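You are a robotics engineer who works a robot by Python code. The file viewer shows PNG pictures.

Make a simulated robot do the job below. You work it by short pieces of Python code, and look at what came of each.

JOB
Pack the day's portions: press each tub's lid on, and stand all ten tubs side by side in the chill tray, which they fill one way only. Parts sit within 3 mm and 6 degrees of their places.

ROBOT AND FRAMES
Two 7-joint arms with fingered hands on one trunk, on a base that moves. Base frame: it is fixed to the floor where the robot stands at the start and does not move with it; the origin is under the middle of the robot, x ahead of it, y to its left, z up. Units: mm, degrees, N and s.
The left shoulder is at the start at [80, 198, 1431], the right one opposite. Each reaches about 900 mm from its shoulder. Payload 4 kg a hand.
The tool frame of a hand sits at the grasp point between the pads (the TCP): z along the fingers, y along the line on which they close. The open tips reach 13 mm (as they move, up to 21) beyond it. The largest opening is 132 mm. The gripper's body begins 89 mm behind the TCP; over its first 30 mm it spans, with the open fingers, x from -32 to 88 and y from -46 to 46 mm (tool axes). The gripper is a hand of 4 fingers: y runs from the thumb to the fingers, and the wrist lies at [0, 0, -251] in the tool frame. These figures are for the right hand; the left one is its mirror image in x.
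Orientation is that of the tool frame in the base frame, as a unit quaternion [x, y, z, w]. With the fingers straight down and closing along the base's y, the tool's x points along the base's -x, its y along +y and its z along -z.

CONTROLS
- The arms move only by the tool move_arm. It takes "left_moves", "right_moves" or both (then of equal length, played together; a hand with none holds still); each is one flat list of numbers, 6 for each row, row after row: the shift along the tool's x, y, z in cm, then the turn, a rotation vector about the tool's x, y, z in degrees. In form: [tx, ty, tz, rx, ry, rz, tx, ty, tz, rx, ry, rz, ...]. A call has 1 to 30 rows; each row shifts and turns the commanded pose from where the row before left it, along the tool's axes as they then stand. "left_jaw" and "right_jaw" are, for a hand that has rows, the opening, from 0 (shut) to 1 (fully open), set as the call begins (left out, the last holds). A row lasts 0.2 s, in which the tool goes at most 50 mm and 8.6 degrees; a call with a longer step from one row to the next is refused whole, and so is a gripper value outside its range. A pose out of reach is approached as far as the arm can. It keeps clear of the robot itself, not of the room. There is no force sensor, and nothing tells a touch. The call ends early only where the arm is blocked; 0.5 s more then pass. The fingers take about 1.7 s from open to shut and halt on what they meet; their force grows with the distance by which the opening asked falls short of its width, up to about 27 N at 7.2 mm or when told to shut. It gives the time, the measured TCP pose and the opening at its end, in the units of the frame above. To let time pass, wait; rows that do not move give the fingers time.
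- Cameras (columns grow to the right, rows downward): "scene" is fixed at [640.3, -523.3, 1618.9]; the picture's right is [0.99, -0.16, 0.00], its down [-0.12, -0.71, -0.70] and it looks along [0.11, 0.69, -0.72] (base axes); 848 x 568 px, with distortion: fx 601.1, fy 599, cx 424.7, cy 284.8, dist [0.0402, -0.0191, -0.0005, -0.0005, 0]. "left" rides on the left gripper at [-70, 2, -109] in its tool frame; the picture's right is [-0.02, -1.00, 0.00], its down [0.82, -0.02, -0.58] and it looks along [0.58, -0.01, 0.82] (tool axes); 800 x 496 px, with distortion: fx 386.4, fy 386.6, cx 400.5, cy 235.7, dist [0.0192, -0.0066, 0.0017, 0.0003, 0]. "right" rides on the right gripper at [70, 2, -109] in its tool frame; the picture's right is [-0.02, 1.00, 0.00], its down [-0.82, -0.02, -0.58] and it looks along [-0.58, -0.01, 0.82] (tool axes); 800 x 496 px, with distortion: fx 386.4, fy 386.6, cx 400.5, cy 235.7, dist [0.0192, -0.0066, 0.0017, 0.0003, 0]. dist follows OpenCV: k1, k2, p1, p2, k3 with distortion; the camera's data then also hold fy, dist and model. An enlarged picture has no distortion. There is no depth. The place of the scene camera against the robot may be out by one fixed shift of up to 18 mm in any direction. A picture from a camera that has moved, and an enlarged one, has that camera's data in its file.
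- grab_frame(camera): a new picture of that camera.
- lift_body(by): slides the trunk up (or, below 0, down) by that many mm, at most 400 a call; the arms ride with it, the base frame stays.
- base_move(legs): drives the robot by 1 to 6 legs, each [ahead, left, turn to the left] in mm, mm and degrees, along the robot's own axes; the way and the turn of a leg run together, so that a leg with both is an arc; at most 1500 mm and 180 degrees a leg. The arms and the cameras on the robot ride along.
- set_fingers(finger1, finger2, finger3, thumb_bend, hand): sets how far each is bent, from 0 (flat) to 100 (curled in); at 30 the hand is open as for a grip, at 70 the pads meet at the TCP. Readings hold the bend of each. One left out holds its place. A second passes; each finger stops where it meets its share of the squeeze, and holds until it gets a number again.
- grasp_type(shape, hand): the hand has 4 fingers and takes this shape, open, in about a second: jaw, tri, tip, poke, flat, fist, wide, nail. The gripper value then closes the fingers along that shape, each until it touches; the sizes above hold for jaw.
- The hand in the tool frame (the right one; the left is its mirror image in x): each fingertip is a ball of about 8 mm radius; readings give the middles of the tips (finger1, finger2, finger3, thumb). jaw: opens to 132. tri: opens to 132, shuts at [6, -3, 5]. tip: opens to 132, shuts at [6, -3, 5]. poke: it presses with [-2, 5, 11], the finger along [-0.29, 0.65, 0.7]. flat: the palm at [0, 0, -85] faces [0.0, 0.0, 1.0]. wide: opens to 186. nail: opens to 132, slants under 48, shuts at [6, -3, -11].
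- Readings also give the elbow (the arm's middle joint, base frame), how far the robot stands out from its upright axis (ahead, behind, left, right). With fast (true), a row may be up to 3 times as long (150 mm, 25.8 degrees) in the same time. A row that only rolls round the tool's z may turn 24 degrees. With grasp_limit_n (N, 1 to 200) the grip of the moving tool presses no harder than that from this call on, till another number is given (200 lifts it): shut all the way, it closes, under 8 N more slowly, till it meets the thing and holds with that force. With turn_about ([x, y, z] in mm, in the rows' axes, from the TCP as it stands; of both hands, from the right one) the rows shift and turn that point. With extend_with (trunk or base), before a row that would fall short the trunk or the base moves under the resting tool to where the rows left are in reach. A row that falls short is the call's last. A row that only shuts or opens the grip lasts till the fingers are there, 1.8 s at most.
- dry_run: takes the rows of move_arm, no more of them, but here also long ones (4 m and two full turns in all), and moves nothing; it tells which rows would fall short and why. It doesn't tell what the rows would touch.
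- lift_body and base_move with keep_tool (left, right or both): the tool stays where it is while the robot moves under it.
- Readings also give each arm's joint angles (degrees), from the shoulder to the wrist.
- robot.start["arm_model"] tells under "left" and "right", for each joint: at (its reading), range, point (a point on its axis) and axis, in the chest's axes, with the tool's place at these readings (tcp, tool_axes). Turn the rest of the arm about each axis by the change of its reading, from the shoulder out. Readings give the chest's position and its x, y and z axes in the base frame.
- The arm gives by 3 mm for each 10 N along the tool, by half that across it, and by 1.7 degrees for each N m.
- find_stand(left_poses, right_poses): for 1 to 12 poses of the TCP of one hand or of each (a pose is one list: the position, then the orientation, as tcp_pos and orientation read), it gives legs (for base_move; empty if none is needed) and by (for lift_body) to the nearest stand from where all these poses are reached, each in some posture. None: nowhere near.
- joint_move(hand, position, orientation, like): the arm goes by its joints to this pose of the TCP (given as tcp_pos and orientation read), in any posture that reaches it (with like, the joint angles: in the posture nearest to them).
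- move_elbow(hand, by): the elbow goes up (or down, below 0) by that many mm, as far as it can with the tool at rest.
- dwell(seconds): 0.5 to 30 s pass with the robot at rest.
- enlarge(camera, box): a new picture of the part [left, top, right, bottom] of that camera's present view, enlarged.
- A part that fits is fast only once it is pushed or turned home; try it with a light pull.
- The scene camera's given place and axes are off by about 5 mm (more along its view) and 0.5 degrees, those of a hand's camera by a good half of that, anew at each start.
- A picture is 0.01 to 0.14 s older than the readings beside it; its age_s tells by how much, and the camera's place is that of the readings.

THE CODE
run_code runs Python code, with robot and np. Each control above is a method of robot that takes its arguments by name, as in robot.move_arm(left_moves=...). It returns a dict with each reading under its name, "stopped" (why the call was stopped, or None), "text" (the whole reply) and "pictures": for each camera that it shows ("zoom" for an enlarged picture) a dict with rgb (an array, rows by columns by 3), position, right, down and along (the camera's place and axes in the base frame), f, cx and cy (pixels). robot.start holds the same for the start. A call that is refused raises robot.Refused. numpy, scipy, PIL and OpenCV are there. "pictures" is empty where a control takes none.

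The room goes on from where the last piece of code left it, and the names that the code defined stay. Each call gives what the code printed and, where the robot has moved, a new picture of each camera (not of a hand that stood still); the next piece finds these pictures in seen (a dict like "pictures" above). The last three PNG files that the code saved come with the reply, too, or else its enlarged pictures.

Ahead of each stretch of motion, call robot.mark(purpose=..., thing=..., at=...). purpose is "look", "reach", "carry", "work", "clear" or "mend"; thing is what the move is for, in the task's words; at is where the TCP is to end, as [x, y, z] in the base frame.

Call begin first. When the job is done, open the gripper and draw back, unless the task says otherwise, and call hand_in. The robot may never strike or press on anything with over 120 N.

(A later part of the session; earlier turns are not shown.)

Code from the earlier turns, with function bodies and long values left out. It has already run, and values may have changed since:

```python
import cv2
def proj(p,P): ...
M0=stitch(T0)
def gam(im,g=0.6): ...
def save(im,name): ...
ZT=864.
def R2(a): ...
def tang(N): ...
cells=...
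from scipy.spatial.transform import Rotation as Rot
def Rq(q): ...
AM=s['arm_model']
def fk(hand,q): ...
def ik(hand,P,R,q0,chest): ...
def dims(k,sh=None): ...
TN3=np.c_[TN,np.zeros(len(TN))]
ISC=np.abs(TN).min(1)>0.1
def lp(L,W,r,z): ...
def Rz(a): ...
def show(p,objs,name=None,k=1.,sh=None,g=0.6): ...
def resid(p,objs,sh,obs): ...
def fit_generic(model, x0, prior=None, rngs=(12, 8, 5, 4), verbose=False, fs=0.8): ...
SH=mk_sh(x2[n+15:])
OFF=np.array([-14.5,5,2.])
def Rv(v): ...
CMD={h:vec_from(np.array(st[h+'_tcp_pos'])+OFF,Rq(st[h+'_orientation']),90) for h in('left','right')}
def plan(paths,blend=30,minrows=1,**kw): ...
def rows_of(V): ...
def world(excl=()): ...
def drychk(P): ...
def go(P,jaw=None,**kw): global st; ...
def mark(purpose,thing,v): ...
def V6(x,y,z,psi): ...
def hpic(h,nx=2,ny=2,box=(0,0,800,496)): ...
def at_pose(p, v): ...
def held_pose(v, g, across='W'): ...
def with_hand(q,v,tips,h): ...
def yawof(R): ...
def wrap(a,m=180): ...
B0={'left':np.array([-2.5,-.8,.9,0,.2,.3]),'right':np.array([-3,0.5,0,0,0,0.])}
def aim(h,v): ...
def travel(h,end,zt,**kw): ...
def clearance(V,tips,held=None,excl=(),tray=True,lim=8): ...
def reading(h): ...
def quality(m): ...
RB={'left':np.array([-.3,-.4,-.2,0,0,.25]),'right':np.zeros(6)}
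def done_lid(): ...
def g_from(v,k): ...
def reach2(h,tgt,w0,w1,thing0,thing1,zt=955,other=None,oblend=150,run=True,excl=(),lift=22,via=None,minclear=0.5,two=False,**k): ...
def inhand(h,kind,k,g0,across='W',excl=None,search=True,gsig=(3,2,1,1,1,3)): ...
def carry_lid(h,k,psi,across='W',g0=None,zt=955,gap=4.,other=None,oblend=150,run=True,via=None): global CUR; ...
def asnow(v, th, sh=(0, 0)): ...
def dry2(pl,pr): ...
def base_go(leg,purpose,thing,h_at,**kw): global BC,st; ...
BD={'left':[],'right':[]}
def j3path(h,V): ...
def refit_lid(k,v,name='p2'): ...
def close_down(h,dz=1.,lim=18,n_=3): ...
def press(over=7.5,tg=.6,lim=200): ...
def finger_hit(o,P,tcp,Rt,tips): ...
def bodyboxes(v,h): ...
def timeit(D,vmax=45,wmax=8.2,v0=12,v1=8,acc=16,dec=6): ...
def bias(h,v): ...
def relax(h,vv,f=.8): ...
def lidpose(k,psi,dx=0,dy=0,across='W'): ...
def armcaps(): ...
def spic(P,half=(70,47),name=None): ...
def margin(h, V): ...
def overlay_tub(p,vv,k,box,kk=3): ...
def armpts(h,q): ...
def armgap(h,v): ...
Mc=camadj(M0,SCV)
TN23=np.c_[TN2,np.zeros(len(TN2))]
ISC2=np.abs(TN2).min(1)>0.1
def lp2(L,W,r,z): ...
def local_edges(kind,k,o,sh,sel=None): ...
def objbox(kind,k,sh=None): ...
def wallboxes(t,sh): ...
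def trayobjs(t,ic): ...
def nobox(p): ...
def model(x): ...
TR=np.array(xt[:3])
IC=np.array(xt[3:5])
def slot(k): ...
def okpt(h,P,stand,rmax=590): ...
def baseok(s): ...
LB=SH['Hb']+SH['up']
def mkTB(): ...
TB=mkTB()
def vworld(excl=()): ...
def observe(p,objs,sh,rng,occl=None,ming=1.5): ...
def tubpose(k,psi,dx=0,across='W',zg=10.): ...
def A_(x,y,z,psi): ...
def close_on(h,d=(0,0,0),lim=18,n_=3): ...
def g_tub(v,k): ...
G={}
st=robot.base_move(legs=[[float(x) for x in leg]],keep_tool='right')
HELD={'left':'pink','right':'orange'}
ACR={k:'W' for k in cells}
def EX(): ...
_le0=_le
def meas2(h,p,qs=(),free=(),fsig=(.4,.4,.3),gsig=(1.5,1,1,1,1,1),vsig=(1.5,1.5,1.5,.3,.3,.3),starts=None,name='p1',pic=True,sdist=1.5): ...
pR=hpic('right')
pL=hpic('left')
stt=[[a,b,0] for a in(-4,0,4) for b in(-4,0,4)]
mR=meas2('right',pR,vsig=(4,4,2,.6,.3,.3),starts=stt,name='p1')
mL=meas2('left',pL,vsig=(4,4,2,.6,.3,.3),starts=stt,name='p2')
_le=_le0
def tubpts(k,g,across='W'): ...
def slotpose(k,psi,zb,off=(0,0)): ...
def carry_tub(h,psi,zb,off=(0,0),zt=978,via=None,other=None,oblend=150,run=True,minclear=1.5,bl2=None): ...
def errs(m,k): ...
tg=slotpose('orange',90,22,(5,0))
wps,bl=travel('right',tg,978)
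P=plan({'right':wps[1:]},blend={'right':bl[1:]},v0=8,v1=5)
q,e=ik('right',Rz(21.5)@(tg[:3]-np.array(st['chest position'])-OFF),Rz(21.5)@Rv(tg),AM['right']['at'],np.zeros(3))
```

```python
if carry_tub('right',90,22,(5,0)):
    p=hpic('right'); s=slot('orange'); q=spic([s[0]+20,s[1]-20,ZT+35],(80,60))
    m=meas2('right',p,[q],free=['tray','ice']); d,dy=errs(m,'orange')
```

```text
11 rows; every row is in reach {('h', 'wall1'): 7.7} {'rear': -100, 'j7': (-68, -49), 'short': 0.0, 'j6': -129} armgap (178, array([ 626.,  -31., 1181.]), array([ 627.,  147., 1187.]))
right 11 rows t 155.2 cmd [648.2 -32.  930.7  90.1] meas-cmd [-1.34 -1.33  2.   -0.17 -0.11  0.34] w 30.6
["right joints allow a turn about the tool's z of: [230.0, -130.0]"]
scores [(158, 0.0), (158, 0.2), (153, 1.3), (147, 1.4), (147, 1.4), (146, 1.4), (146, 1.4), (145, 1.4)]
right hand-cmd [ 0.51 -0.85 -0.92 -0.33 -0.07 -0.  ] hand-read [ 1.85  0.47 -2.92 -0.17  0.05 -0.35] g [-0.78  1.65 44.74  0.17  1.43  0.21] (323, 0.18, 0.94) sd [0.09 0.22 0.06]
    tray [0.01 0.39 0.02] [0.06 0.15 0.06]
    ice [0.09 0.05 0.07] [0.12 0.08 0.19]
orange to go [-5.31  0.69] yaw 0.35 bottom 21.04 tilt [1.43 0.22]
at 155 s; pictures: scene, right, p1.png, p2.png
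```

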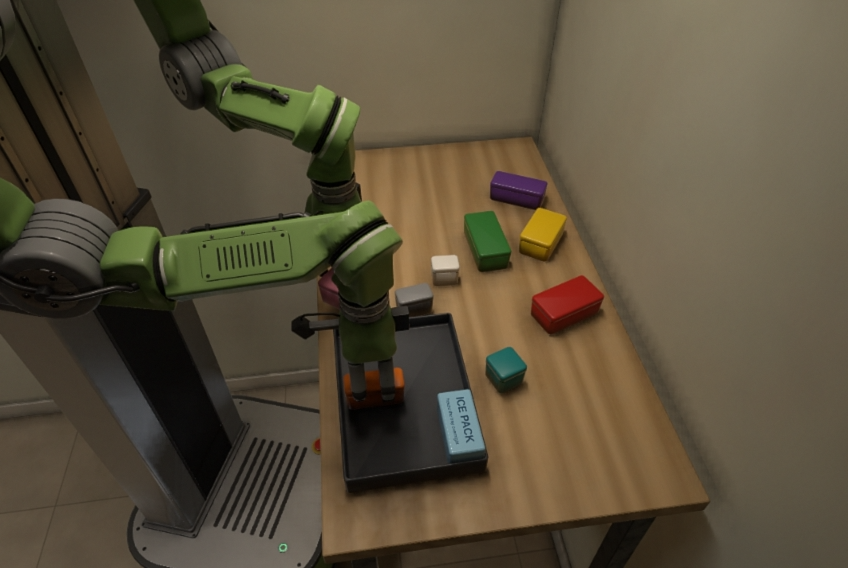

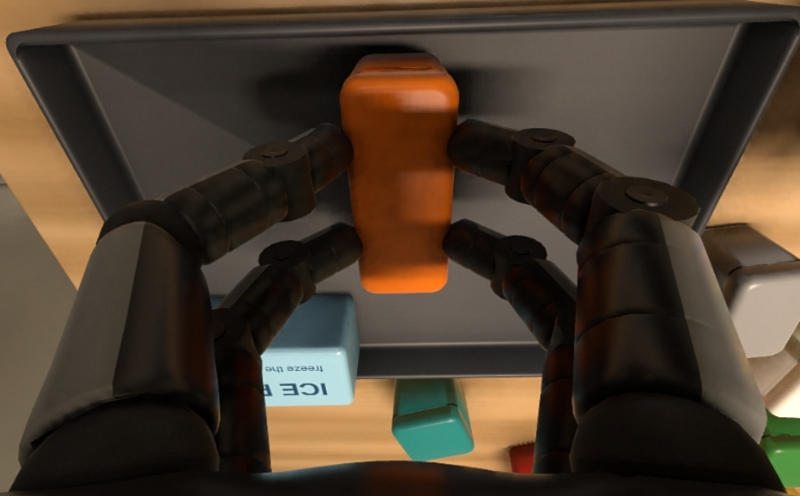

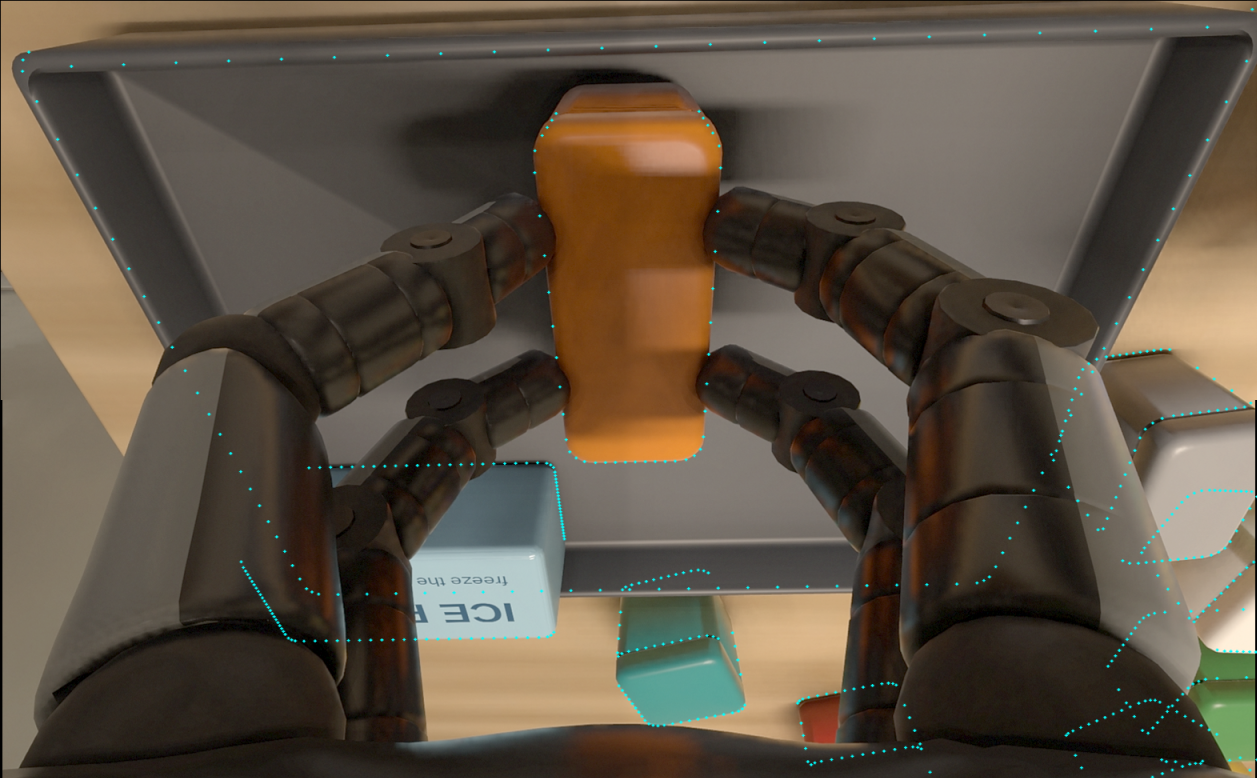

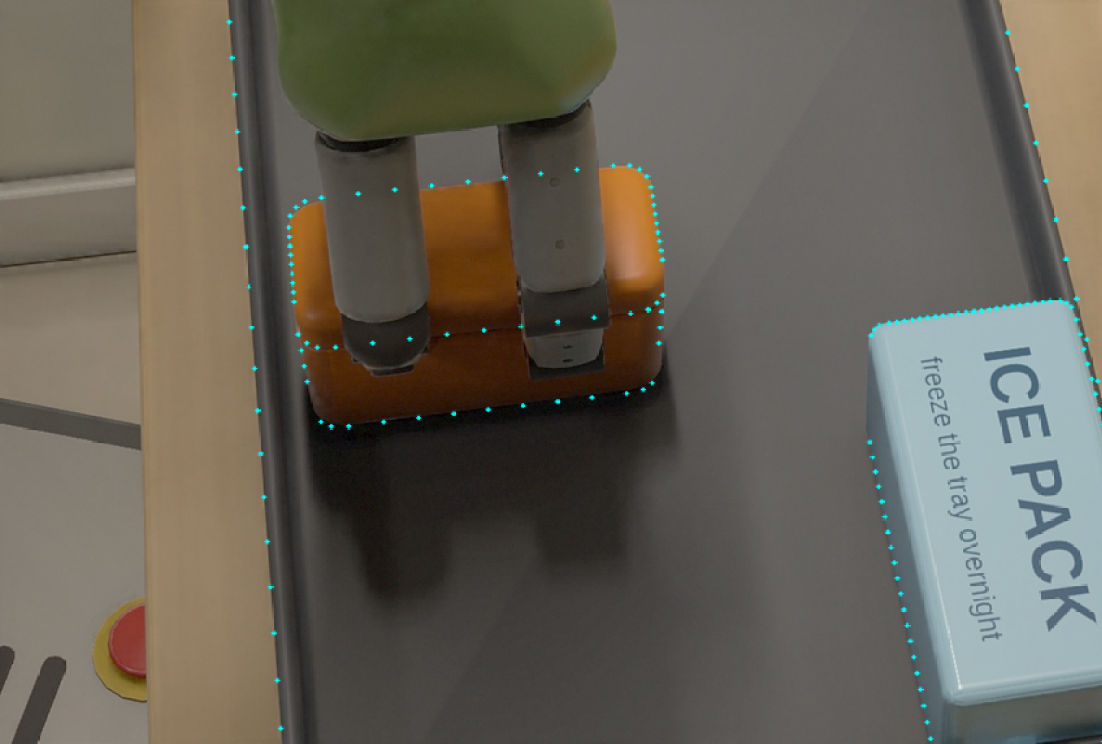

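```python
qh=at_pose(p,m['vv']); print(qh['position'].round(1),qh['rgb'].shape)
def prof(q,P0,axis,rng,along,span):
    # mean grey profile across a line: P0+t*axis, averaged over s*along
    ts=np.arange(*rng); im=q['rgb'].astype(np.float32).mean(2); out=[]
    for t in ts:
        P_=np.array(P0)+np.outer(np.linspace(*span,25),along)+t*np.array(axis); uv=proj(q,P_).astype(np.float32)
        out.append(cv2.remap(im,uv[None,:,0],uv[None,:,1],cv2.INTER_LINEAR).mean())
    return ts,np.array(out)
Rt=Rz(TR[2]); c=np.array([TR[0],TR[1],ZT])
import PIL.Image, PIL.ImageDraw
def plotp(curves,name):
    im=np.full((260*len(curves),1000,3),255,np.uint8)
    for i,(lab,ts,y) in enumerate(curves):
        X=(ts-ts[0])/(ts[-1]-ts[0])*960+20; Y=260*i+235-(y-y.min())/(np.ptp(y)+1e-6)*210
        for t in np.arange(np.ceil(ts[0]/2)*2,ts[-1],2):
            x=int((t-ts[0])/(ts[-1]-ts[0])*960+20); cv2.line(im,(x,260*i+20),(x,260*i+238),(220,220,220),1); cv2.putText(im,'%d'%t,(x-10,260*i+254),0,.4,(0,0,0),1)
        cv2.polylines(im,[np.stack([X,Y],1).astype(np.int32)],False,(200,0,0),2); cv2.putText(im,lab,(25,260*i+15),0,.5,(0,0,200),1)
    save(im,name)
cur=[]
cur.append(('-y wall, z profile at y=-126.5',*prof(qh,c+Rt@[-60,-126.5,0],[0,0,1],(4,44,.2),Rt[:,0],(-12,12))))
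cur.append(('+y wall, z profile at y=126.5',*prof(qh,c+Rt@[-60,126.5,0],[0,0,1],(4,44,.2),Rt[:,0],(-12,12))))
cur.append(('+x wall, z profile at x=90.7',*prof(qh,c+Rt@[90.7,40,0],[0,0,1],(4,44,.2),Rt[:,1],(-20,20))))
cur.append(('-x wall, x profile at z=33',*prof(qh,c+Rt@[0,50,33],Rt[:,0],(-104,-82,.1),Rt[:,1],(-20,20))))
cur.append(('ice -x face, z profile',*prof(qh,np.array([IC[0]-23.1,IC[1]+36,ZT]),[0,0,1],(4,64,.2),Rt[:,1],(-3,3))))
plotp(cur,'p1')
a=robot.enlarge(camera='right',box=[0,10,160,110])['pictures']['zoom']['rgb']; b=robot.enlarge(camera='right',box=[290,280,450,380])['pictures']['zoom']['rgb']
save(np.vstack([gam(a,.55),gam(b,.6)]),'p2')
a=robot.enlarge(camera='right',box=[320,10,480,110])['pictures']['zoom']['rgb']; b=robot.enlarge(camera='right',box=[640,0,800,100])['pictures']['zoom']['rgb']
save(np.vstack([gam(a,.55),gam(b,.6)]),'p3')
```

```text
[ 583.3  -28.9 1040.5] (973, 1571, 3)
at 155 s; pictures: p1.png, p2.png, p3.png
```

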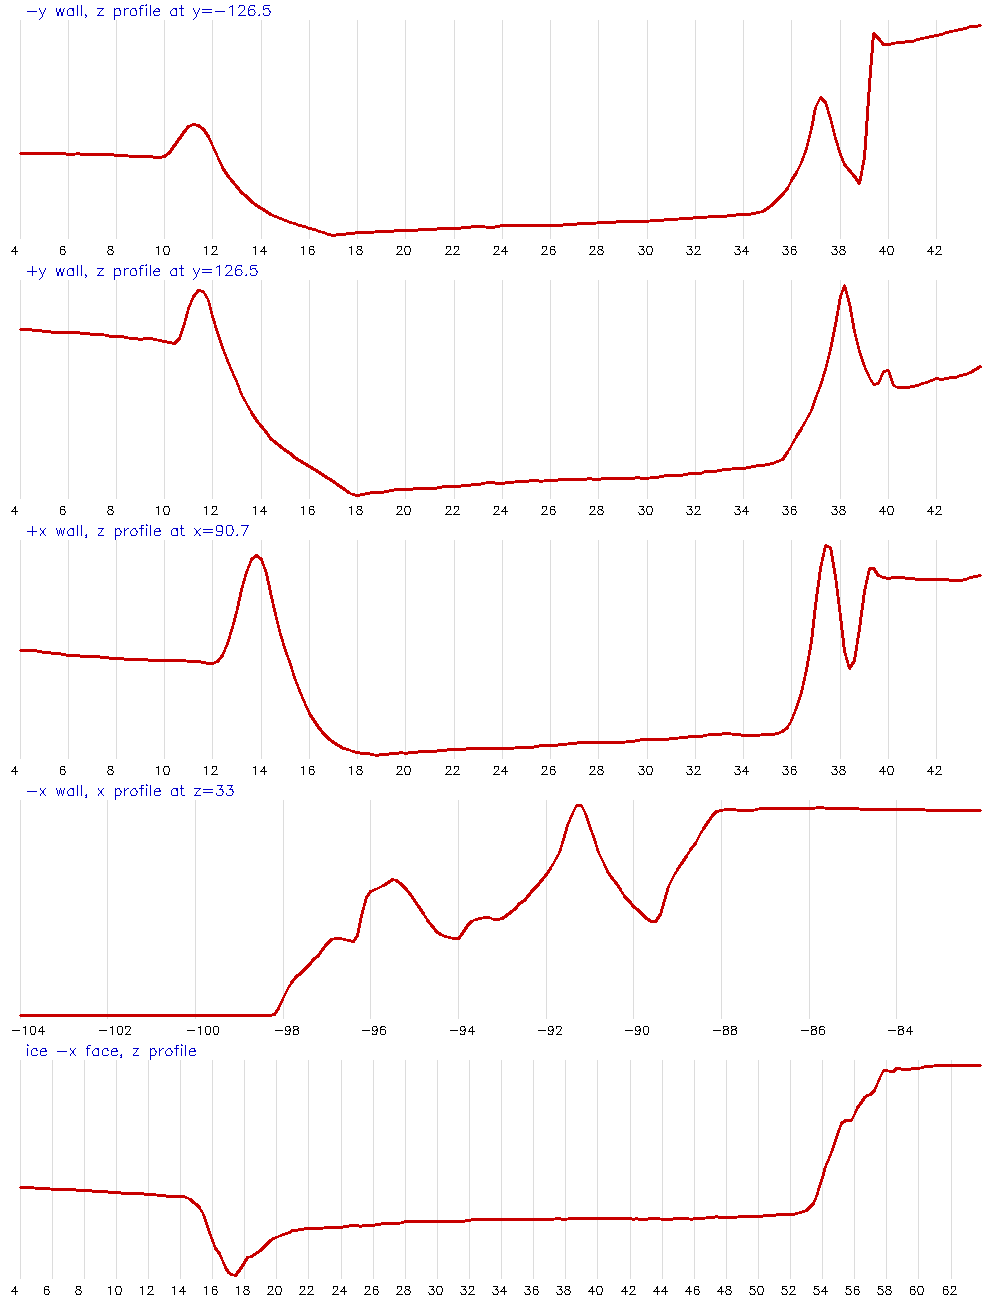

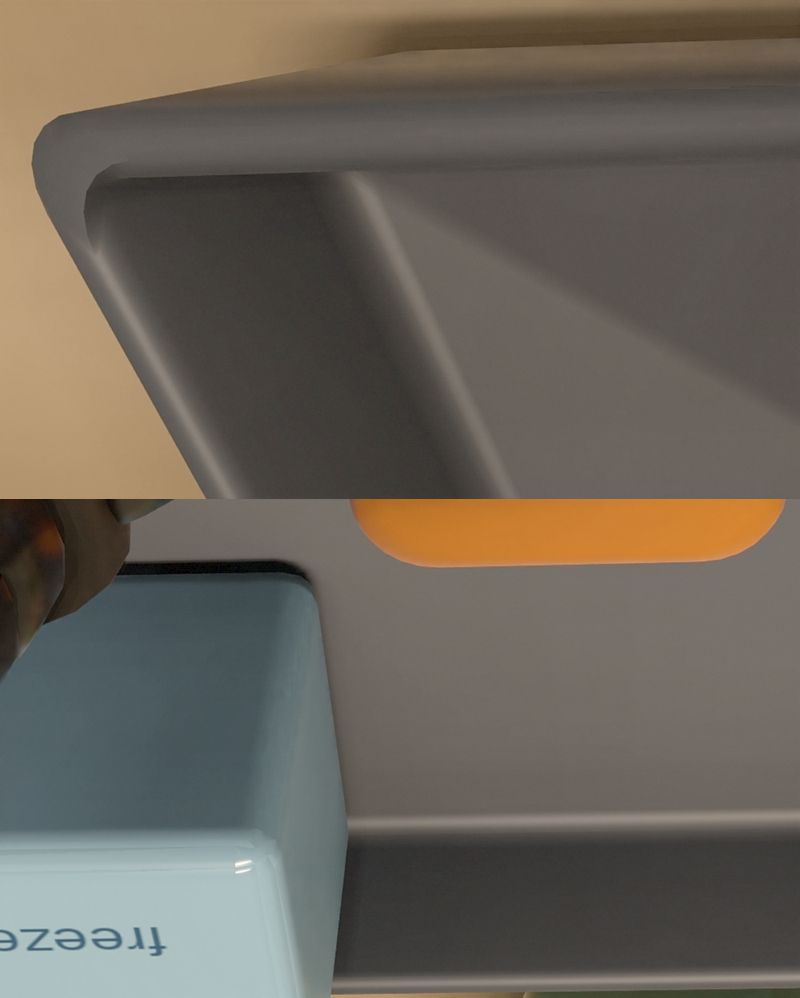

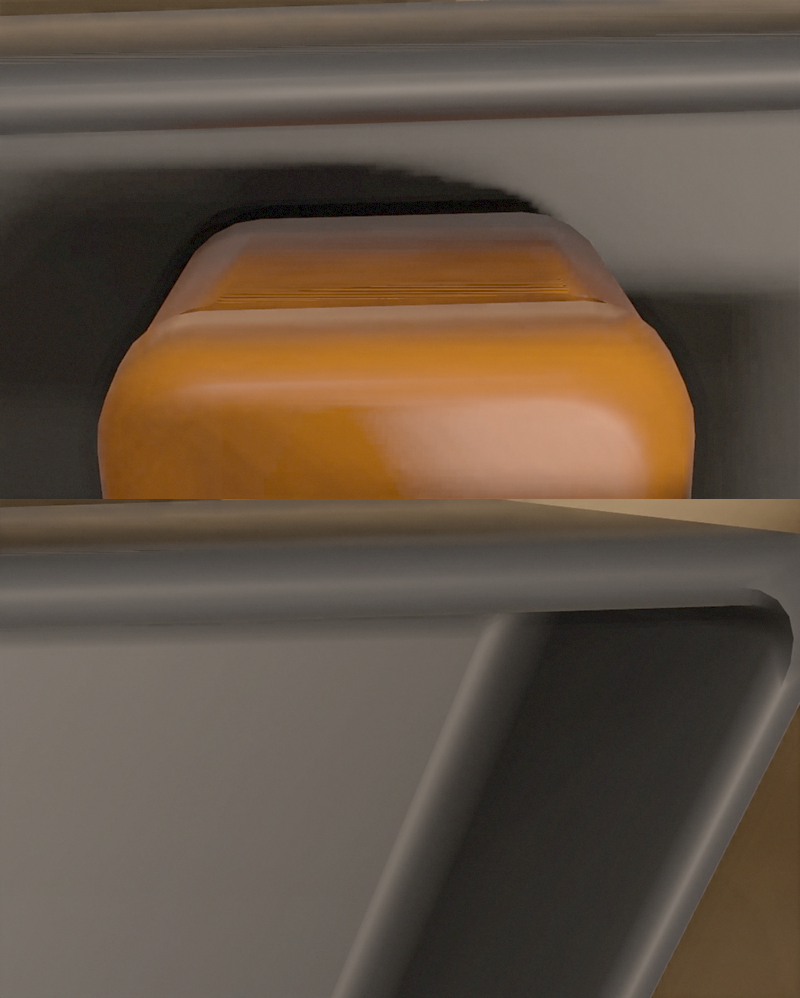

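```python
_loc1=local_edges
def local_edges(kind,k,o,sh,sel=None):
    if kind!='tray': return _loc1(kind,k,o,sh)
    t=sh['tt']; r=t/2; M=lp2(sh['TX']-t,sh['TY']-t,sh['tr']-r,sh['TH']-r); d=o-M; d/=np.linalg.norm(d,axis=1)[:,None]; f=(d*TN23).sum(1); dz=d[:,2]
    a=np.arctan2(np.abs(f),dz); sg=-np.sign(f); P=M+TN23*(sg*r*np.cos(a))[:,None]; P[:,2]+=r*np.sin(a)
    w=np.where(f<-.02,1.,np.where(f>.05,.6,0))*np.where(ISC2,.3,1)
    return P,tang(TN23),w
q_all=spic([TR[0],TR[1],ZT+25],(100,95))
q_a=spic([TR[0]-40,TR[1]-95,ZT+25],(50,38)); q_b=spic([TR[0]+60,TR[1]-85,ZT+35],(50,38)); q_c=spic([TR[0]+55,TR[1]+95,ZT+25],(50,38))
SH0=dict(SH); keys=['TX','TY','TH','tt','IH','ie','tf']; v00=np.array([188,260,37,4.4,56.5,1.8,16.5]); vv0=m['vv'].copy(); g00=m['g'].copy()
tubs_now=world(EX()); print([k for k in M0.keys()] if isinstance(M0,dict) else type(M0))
def tmodel(x):
    sh=dict(SH0); sh.update(dict(zip(keys,v00+x[5:12]))); tro=trayobjs(TR+x[:3],IC+x[3:5]); vv=vv0+x[12:18]
    ho=('closed','orange',*held_pose(vv,g00+x[18:24])); ob=tubs_now+tro+[ho]
    out=[(at_pose(p,vv),ob,sh,[])]+[(with_hand(q_,vv,p['tips'],'right'),ob,sh,[]) for q_ in(q,q_a,q_b,q_c)]
    out.append((at_pose(pR,mR['vv']+x[24:30]),tubs_now+tro,sh,[('closed','orange',*held_pose(mR['vv']+x[24:30],g00))]))
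    out.append((Mt,tro,sh,[]))
    return out
Mt=dict(Mc); Mt['boxes']=[]; 
sig=np.r_[2,2,.5,2,2, 3,3,3,1,2,1,2, 1.5,1.5,1.5,.3,.3,.3, 1.5,1,1,1,1,1, 1.5,1.5,1.5,.3,.3,.3]
x,sd,e=fit_generic(tmodel,np.zeros(30),prior=lambda x:x/sig,rngs=(14,10,7,5,4,3))
print(e); print('tray',(TR+x[:3]).round(2),sd[:3].round(2),'ice',(IC+x[3:5]).round(2)); print(dict(zip(keys,(v00+x[5:12]).round(2))),sd[5:12].round(2)); print('hand',(vv0+x[12:18]-CMD['right']).round(2),'g',(g00+x[18:24]).round(2),x[24:].round(2))
mm=tmodel(x); xt2=x
for pp,ob,sh,oc in mm:
    o_=observe(pp,ob,sh,4,oc); print([(oj[1],len(b[0]),float(np.median(np.abs(resid(pp,[oj],sh,[b]))).round(2))) for oj,b in zip(ob,o_) if b is not None])
save(cv2.resize(show(mm[0][0],mm[0][1],sh=mm[0][2]),None,fx=.85,fy=.85,interpolation=cv2.INTER_AREA),'p1')
save(np.vstack([np.hstack([show(mm[i][0],mm[i][1],sh=mm[i][2])[:560,:740] for i in ii]) for ii in((2,3),(4,1))]),'p2')
```

```text
['position', 'right', 'down', 'along', 'rgb', 'f', 'cx', 'cy', '_im', 'boxes']
(729, 0.17, 0.98)
tray [692.2  -30.66  -0.15] [0.03 0.15 0.02] ice [ 757.49 -108.88]
{'TX': np.float64(188.31), 'TY': np.float64(263.58), 'TH': np.float64(35.72), 'tt': np.float64(5.05), 'IH': np.float64(56.96), 'ie': np.float64(1.7), 'tf': np.float64(16.91)} [0.07 0.19 0.19 0.17 0.39 0.6  0.36]
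hand [ 0.71 -1.15 -0.57 -0.24 -0.07  0.08] g [-0.45  1.75 44.43  0.04  1.62  0.27] [-0.05 -0.27  0.93  0.   -0.18  0.05]
[('gray', 21, 0.44), ('red', 9, 0.29), ('teal', 46, 0.27), ('tray', 47, 0.22), ('ice', 43, 0.09), ('orange', 36, 0.43)]
[('tray', 24, 0.08), ('ice', 47, 0.16), ('orange', 47, 0.27)]
[('tray', 25, 0.26)]
[('tray', 20, 0.07), ('ice', 40, 0.1)]
[('gray', 15, 0.3), ('tray', 22, 0.07)]
[('red', 16, 0.15), ('teal', 56, 0.15), ('tray', 15, 0.33), ('ice', 28, 0.13)]
[('tray', 99, 0.14), ('ice', 71, 0.12)]
at 155 s; pictures: p1.png, p2.png
```

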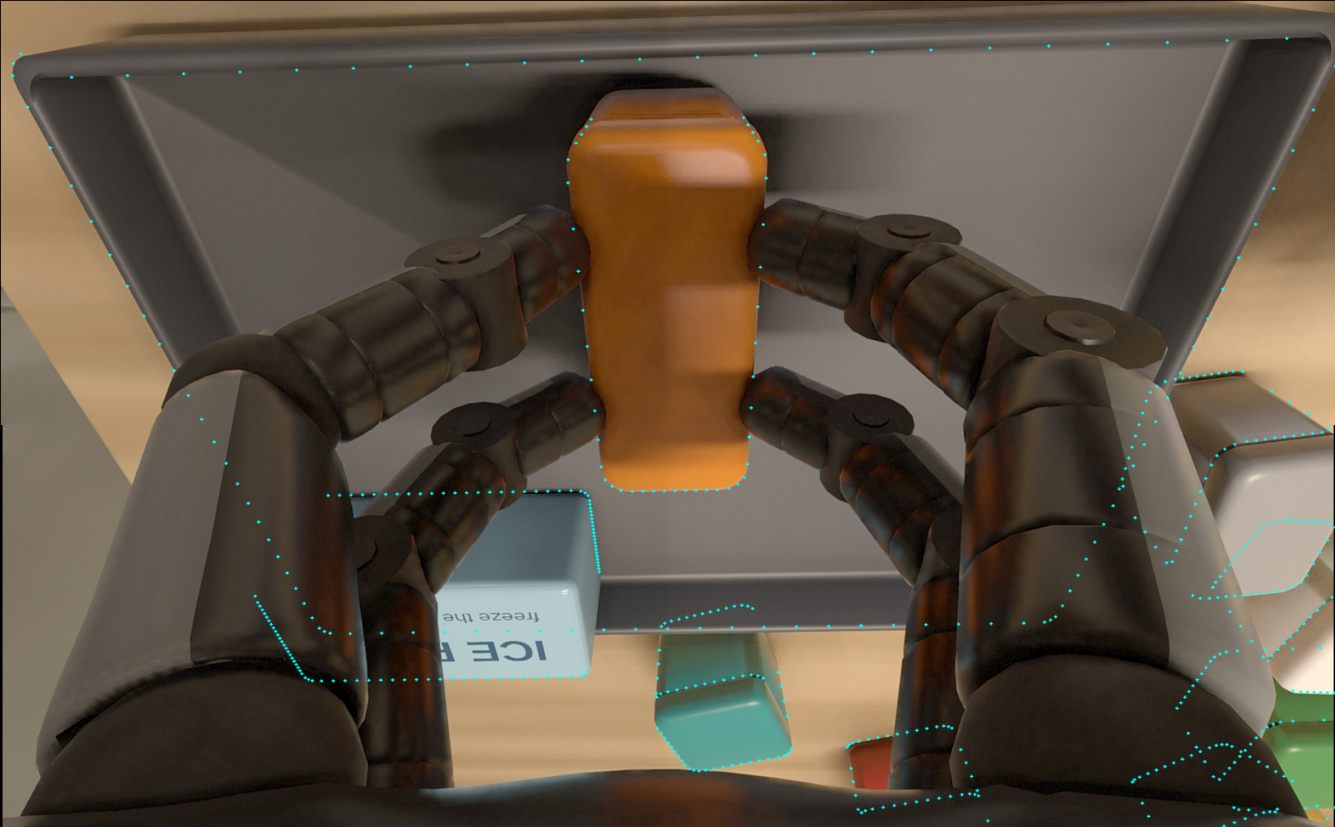

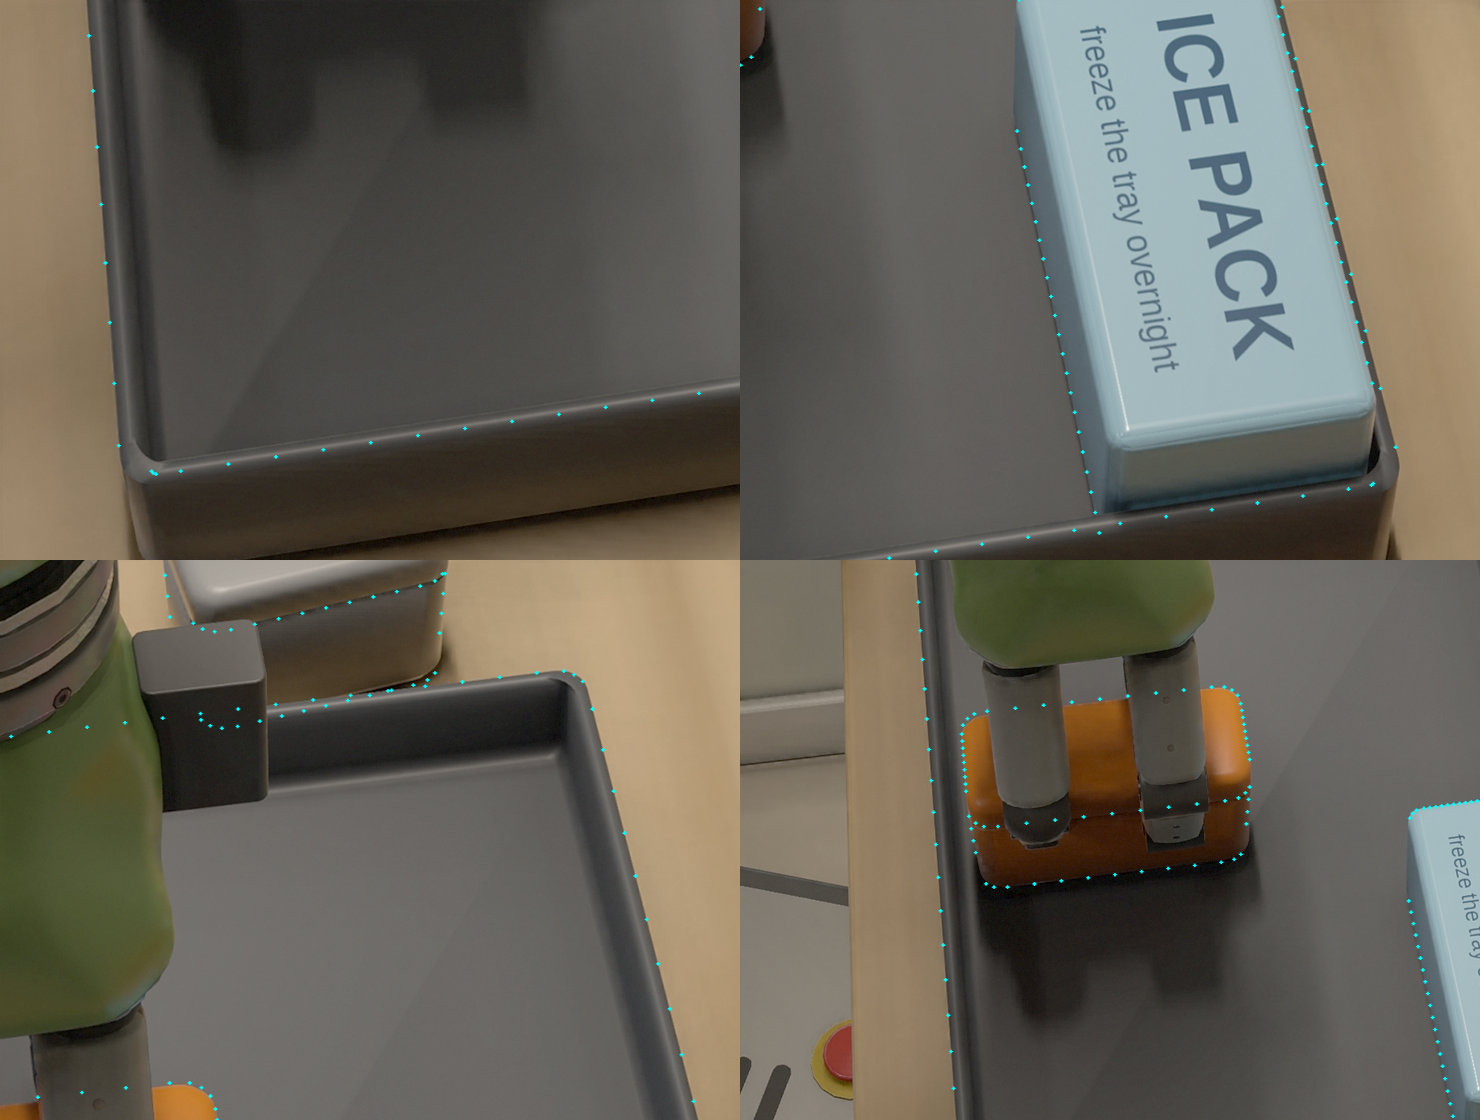

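```python
_loc2=local_edges
def local_edges(kind,k,o,sh,sel=None):
    P,T,w=_loc2(kind,k,o,sh)
    if kind=='tray' and o[2]>400:
        f=((o-P)*TN23).sum(1); w=np.where(f>0,0,w)
    return P,T,w
v00=np.array([188.3,260.3,37.5,4.4,56.8,1.8,16.5])
def pri(x): return np.r_[x/sig,(x[6]-x[5])/.15]
x,sd,e=fit_generic(tmodel,np.zeros(30),prior=pri,rngs=(10,7,5,4,3))
print(e); print('tray',(TR+x[:3]).round(2),sd[:3].round(2),'ice',(IC+x[3:5]).round(2)); print(dict(zip(keys,(v00+x[5:12]).round(2))),sd[5:12].round(2)); print('hand',(vv0+x[12:18]-CMD['right']).round(2),'g',(g00+x[18:24]).round(2),x[24:].round(2))
mm=tmodel(x); xt2=x
for pp,ob,sh,oc in mm:
    o_=observe(pp,ob,sh,4,oc); print([(oj[1],len(b[0]),float(np.median(np.abs(resid(pp,[oj],sh,[b]))).round(2))) for oj,b in zip(ob,o_) if b is not None])
TRn=TR+x[:3]; Rt=Rz(TRn[2]); c=np.array([TRn[0],TRn[1],ZT]); sh=mm[0][2]; ax=sh['TX']/2-sh['tt']; ay=sh['TY']/2-sh['tt']; qh=mm[0][0]; print(ax,ay,'ice local',R2(-TRn[2])@(IC+x[3:5]-TRn[:2]))
cur=[]
cur.append(('-y wall, z profile',*prof(qh,c+Rt@[-60,-ay,0],[0,0,1],(4,44,.2),Rt[:,0],(-12,12))))
cur.append(('+y wall, z profile',*prof(qh,c+Rt@[-60,ay,0],[0,0,1],(4,44,.2),Rt[:,0],(-12,12))))
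cur.append(('+x wall, z profile',*prof(qh,c+Rt@[ax,40,0],[0,0,1],(4,44,.2),Rt[:,1],(-20,20))))
cur.append(('scene: +y wall, z profile',*prof(q_c,c+Rt@[55,ay,0],[0,0,1],(4,44,.2),Rt[:,0],(-12,12))))
cur.append(('scene: -y wall, y profile at rim centre height',*prof(q_a,c+Rt@[-40,0,sh['TH']-sh['tt']/2],Rt[:,1],(-136,-120,.1),Rt[:,0],(-20,20))))
plotp(cur,'p1')
```

```text
(670, 0.16, 0.99)
tray [692.02 -30.87  -0.15] [0.03 0.16 0.02] ice [ 757.47 -108.98]
{'TX': np.float64(187.63), 'TY': np.float64(259.62), 'TH': np.float64(38.03), 'tt': np.float64(4.42), 'IH': np.float64(57.17), 'ie': np.float64(1.78), 'tf': np.float64(17.03)} [0.08 0.16 0.21 0.19 0.39 0.6  0.36]
hand [ 0.57 -1.23 -0.22 -0.22 -0.12  0.15] g [-0.49  1.74 44.48  0.06  1.77  0.27] [-0.04 -0.16  0.78 -0.01 -0.16  0.05]
[('gray', 21, 0.37), ('red', 9, 0.09), ('teal', 46, 0.22), ('tray', 47, 0.3), ('ice', 43, 0.12), ('orange', 36, 0.44)]
[('tray', 24, 0.05), ('ice', 47, 0.16), ('orange', 48, 0.3)]
[('tray', 8, 0.13)]
[('tray', 8, 0.05), ('ice', 39, 0.12)]
[('gray', 15, 0.3), ('tray', 22, 0.08)]
[('red', 16, 0.16), ('teal', 56, 0.18), ('tray', 13, 0.15), ('ice', 28, 0.08)]
[('tray', 72, 0.09), ('ice', 70, 0.11)]
89.39853108310069 125.39371048571059 ice local [ 65.64 -77.94]
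at 155 s; pictures: p1.png
```

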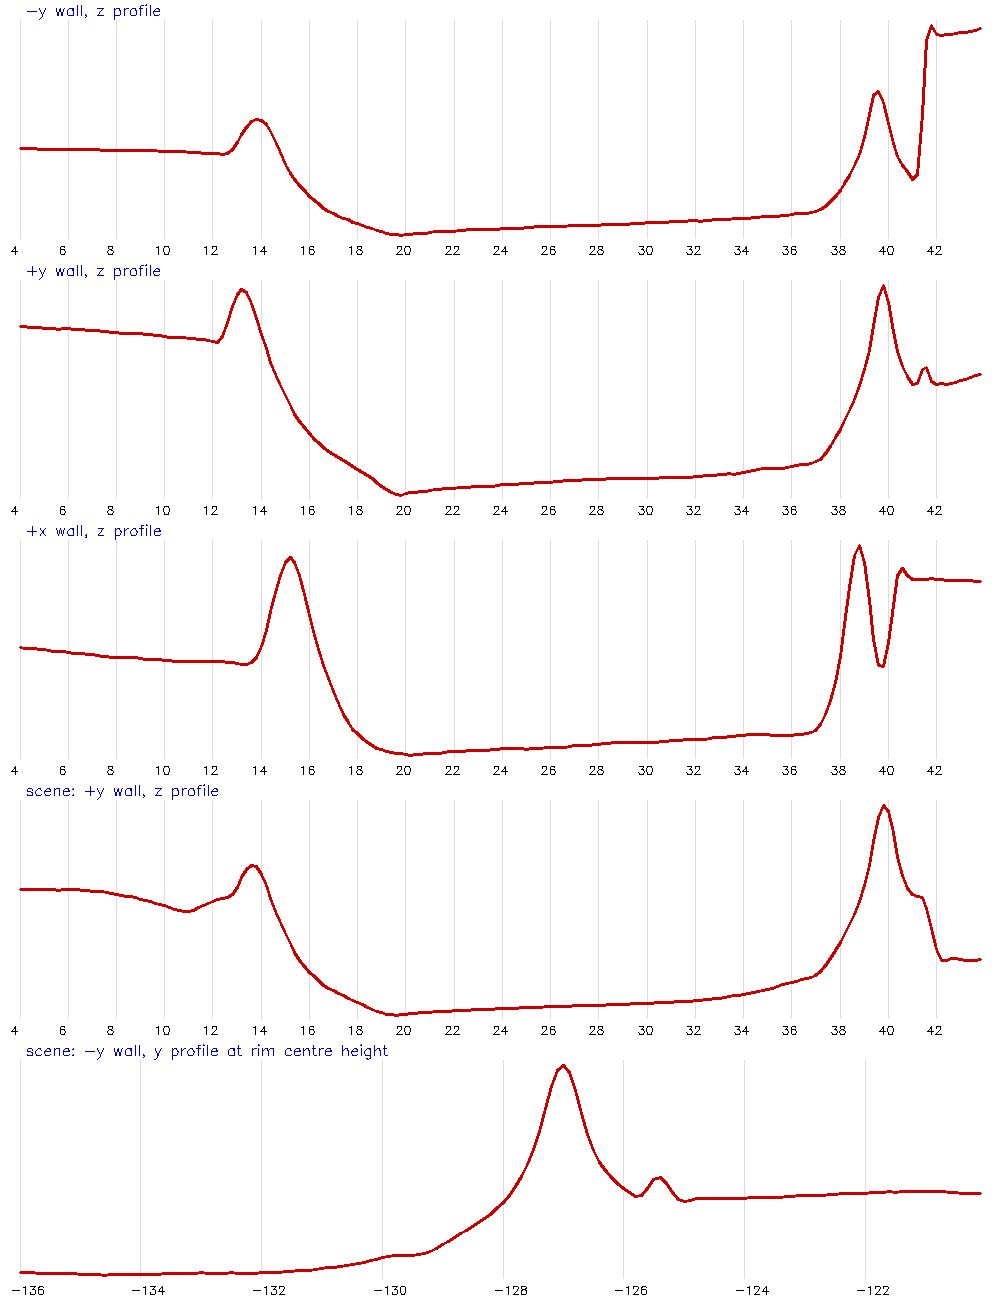

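```python
TR=TR+x[:3]+[.08,0,0]; IC=IC+x[3:5]; SH.update(dict(zip(keys,v00+x[5:12]))); TF=16.1; TB=mkTB()
for k in cells: print(k,slot(k).round(1),end='; ')
q=spic([650,-31,ZT+45],(40,27))
m=meas2('right',p,[q],gsig=(1.5,1,1,.3,.3,.6),pic=False); d,dy=errs(m,'orange')
a=show(m['m'][1][0],m['m'][1][1]); b=show(m['m'][0][0],m['m'][0][1])[60:620,600:980]
save(a,'p1'); save(cv2.resize(b,None,fx=2,fy=2,interpolation=cv2.INTER_CUBIC),'p2')
A=cv2.cvtColor(pR['rgb'],cv2.COLOR_RGB2HSV)[60:620,600:980]; B=cv2.cvtColor(p['rgb'],cv2.COLOR_RGB2HSV)[60:620,600:980]
save(cv2.resize(np.dstack([A[...,1],B[...,1],B[...,1]]),None,fx=2,fy=2),'p3')
```

```text
pink [ 691.8 -132.9   -0.1]; blue [692.2  11.1  -0.1]; gray [668.  -78.8  89.9]; white [704.1 -36.9  89.9]; green [722.3  65.1  -0.1]; purple [ 625.9 -102.7   89.9]; yellow [752.1 -13.   89.9]; red [632.3  41.3  89.9]; teal [710.  -84.9  -0.1]; orange [644.1 -30.7  -0.1]; scores [(119, 0.0), (110, 0.1), (106, 1.7), (99, 1.1), (92, 2.5), (91, 1.1), (86, 1.3), (85, 2.0)]
right hand-cmd [ 0.64 -1.22 -0.19 -0.23 -0.11  0.17] hand-read [ 1.98  0.11 -2.19 -0.06 -0.   -0.17] g [-0.33  1.61 44.19  0.22  0.03  0.31] (256, 0.21, 0.99) sd [0.06 0.13 0.06]
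orange to go [-4.98  0.92] yaw 0.35 bottom 22.31 tilt [0.2  0.34]
at 155 s; pictures: p1.png, p2.png, p3.png
```

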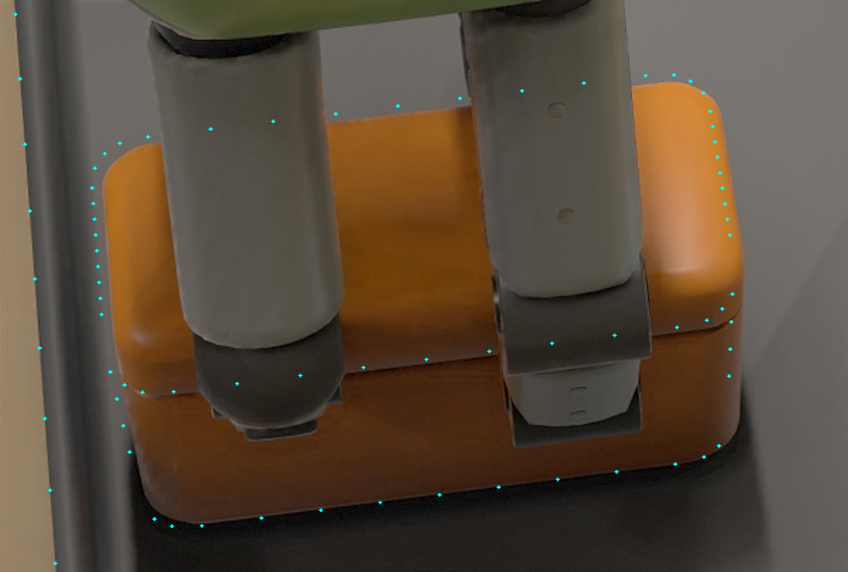

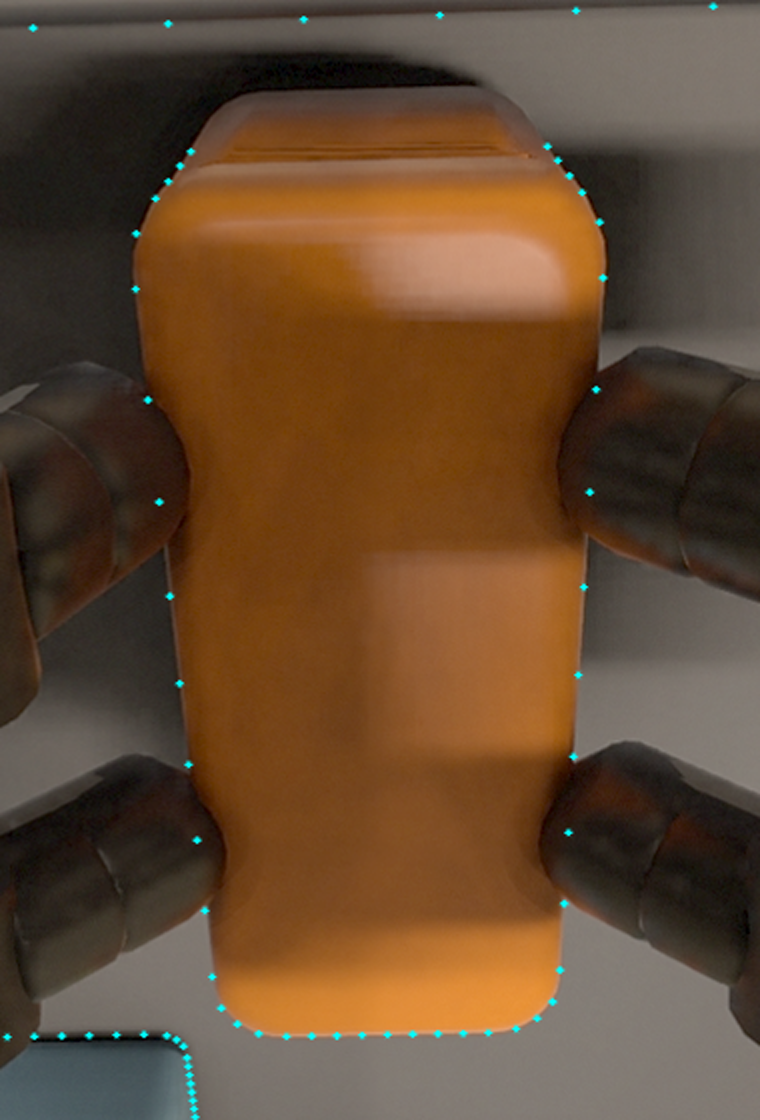

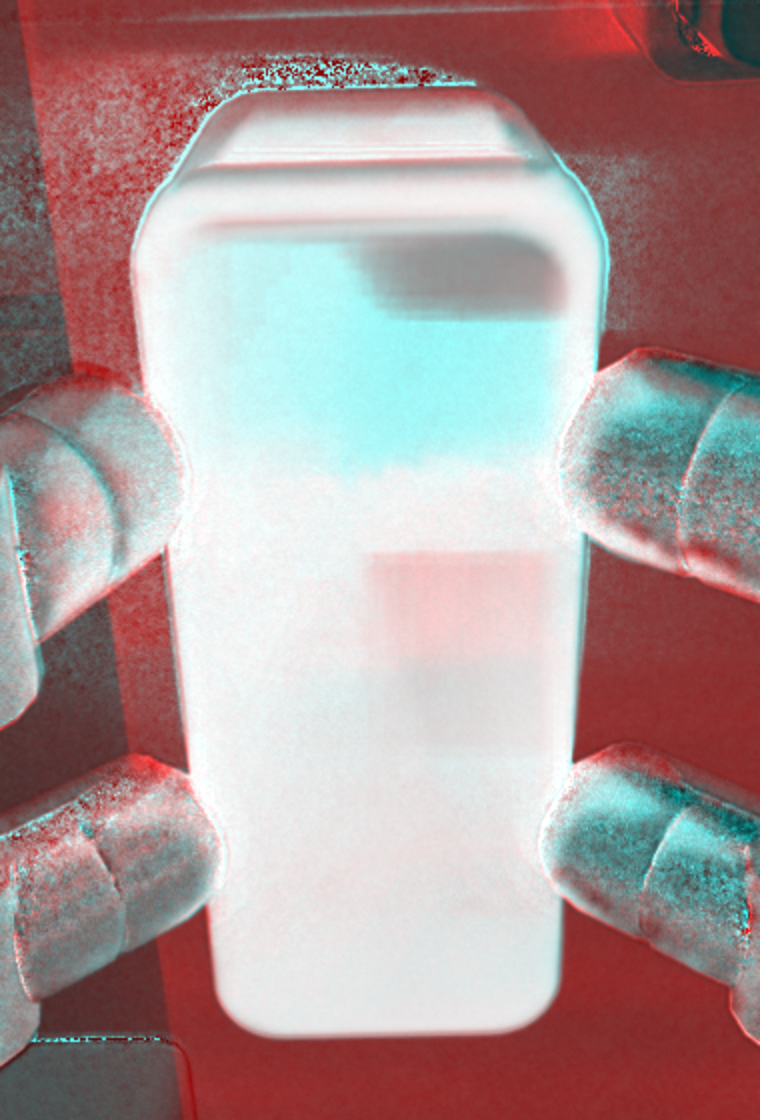

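```python
q=spic([650,-31,ZT+45],(56,38)); stat=vworld(EX())
_le1=_le
def _le(kind,k,o,sh,sel=None):
    P,T,w=_le1(kind,k,o,sh)
    if kind=='closed' and k in HELD.values(): n=len(TN3); w=w.copy(); w[n:2*n]=0     # a held tub's rounded foot gives no sharp edge
    return P,T,w
def cmodel(x):
    sh=dict(SH); sh['lg']+=x[12]; sh['re']+=x[13]; sh['rl']+=x[14]; vv=m['vv']+x[:6]; ob=stat+[('closed','orange',*held_pose(vv,np.array([-1.7,1.6,45.8,.1,0,.3])+x[6:12]))]
    return [(at_pose(p,vv),ob,sh,[]),(with_hand(q,vv,p['tips'],'right'),ob,sh,[])]
sig=np.r_[1.5,1.5,1.5,.3,.3,.3,1.5,1,1,.3,.3,.6,.5,.5,.5]
x,sd,e=fit_generic(cmodel,np.zeros(15),prior=lambda x:x/sig,rngs=(12,9,6,4,3,3)); print(x.round(2),sd.round(2),e)
mm=cmodel(x); print(mm[0][1][-1][2].round(2),np.degrees(mm[0][1][-1][3][:2,2]).round(2))
for pp,ob,sh,oc in mm:
    o_=observe(pp,ob,sh,4,oc); print([(oj[1],len(b[0]),float(np.median(np.abs(resid(pp,[oj],sh,[b]))).round(2))) for oj,b in zip(ob,o_) if b is not None])
save(cv2.resize(show(mm[1][0],mm[1][1],sh=mm[1][2]),None,fx=1.4,fy=1.4,interpolation=cv2.INTER_CUBIC),'p1'); save(cv2.resize(show(mm[0][0],mm[0][1],sh=mm[0][2])[40:620,600:980],None,fx=2,fy=2,interpolation=cv2.INTER_CUBIC),'p2')
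```

```text
[ 0.04  0.03 -0.03  0.   -0.02  0.01  0.28 -0.01 -0.6   0.05  0.3  -0.18 -0.02  0.19  0.18] [0.06 0.15 0.06 0.03 0.06 0.03 0.16 0.18 0.23 0.26 0.22 0.13 0.09 0.27 0.31] (248, 0.2, 0.96)
[650.19 -31.68 885.27] [0.49 0.29]
[('gray', 21, 0.37), ('red', 9, 0.08), ('teal', 46, 0.19), ('tray', 47, 0.33), ('ice', 43, 0.09), ('orange', 36, 0.36)]
[('tray', 11, 0.38), ('orange', 35, 0.15)]
at 155 s; pictures: p1.png, p2.png
```

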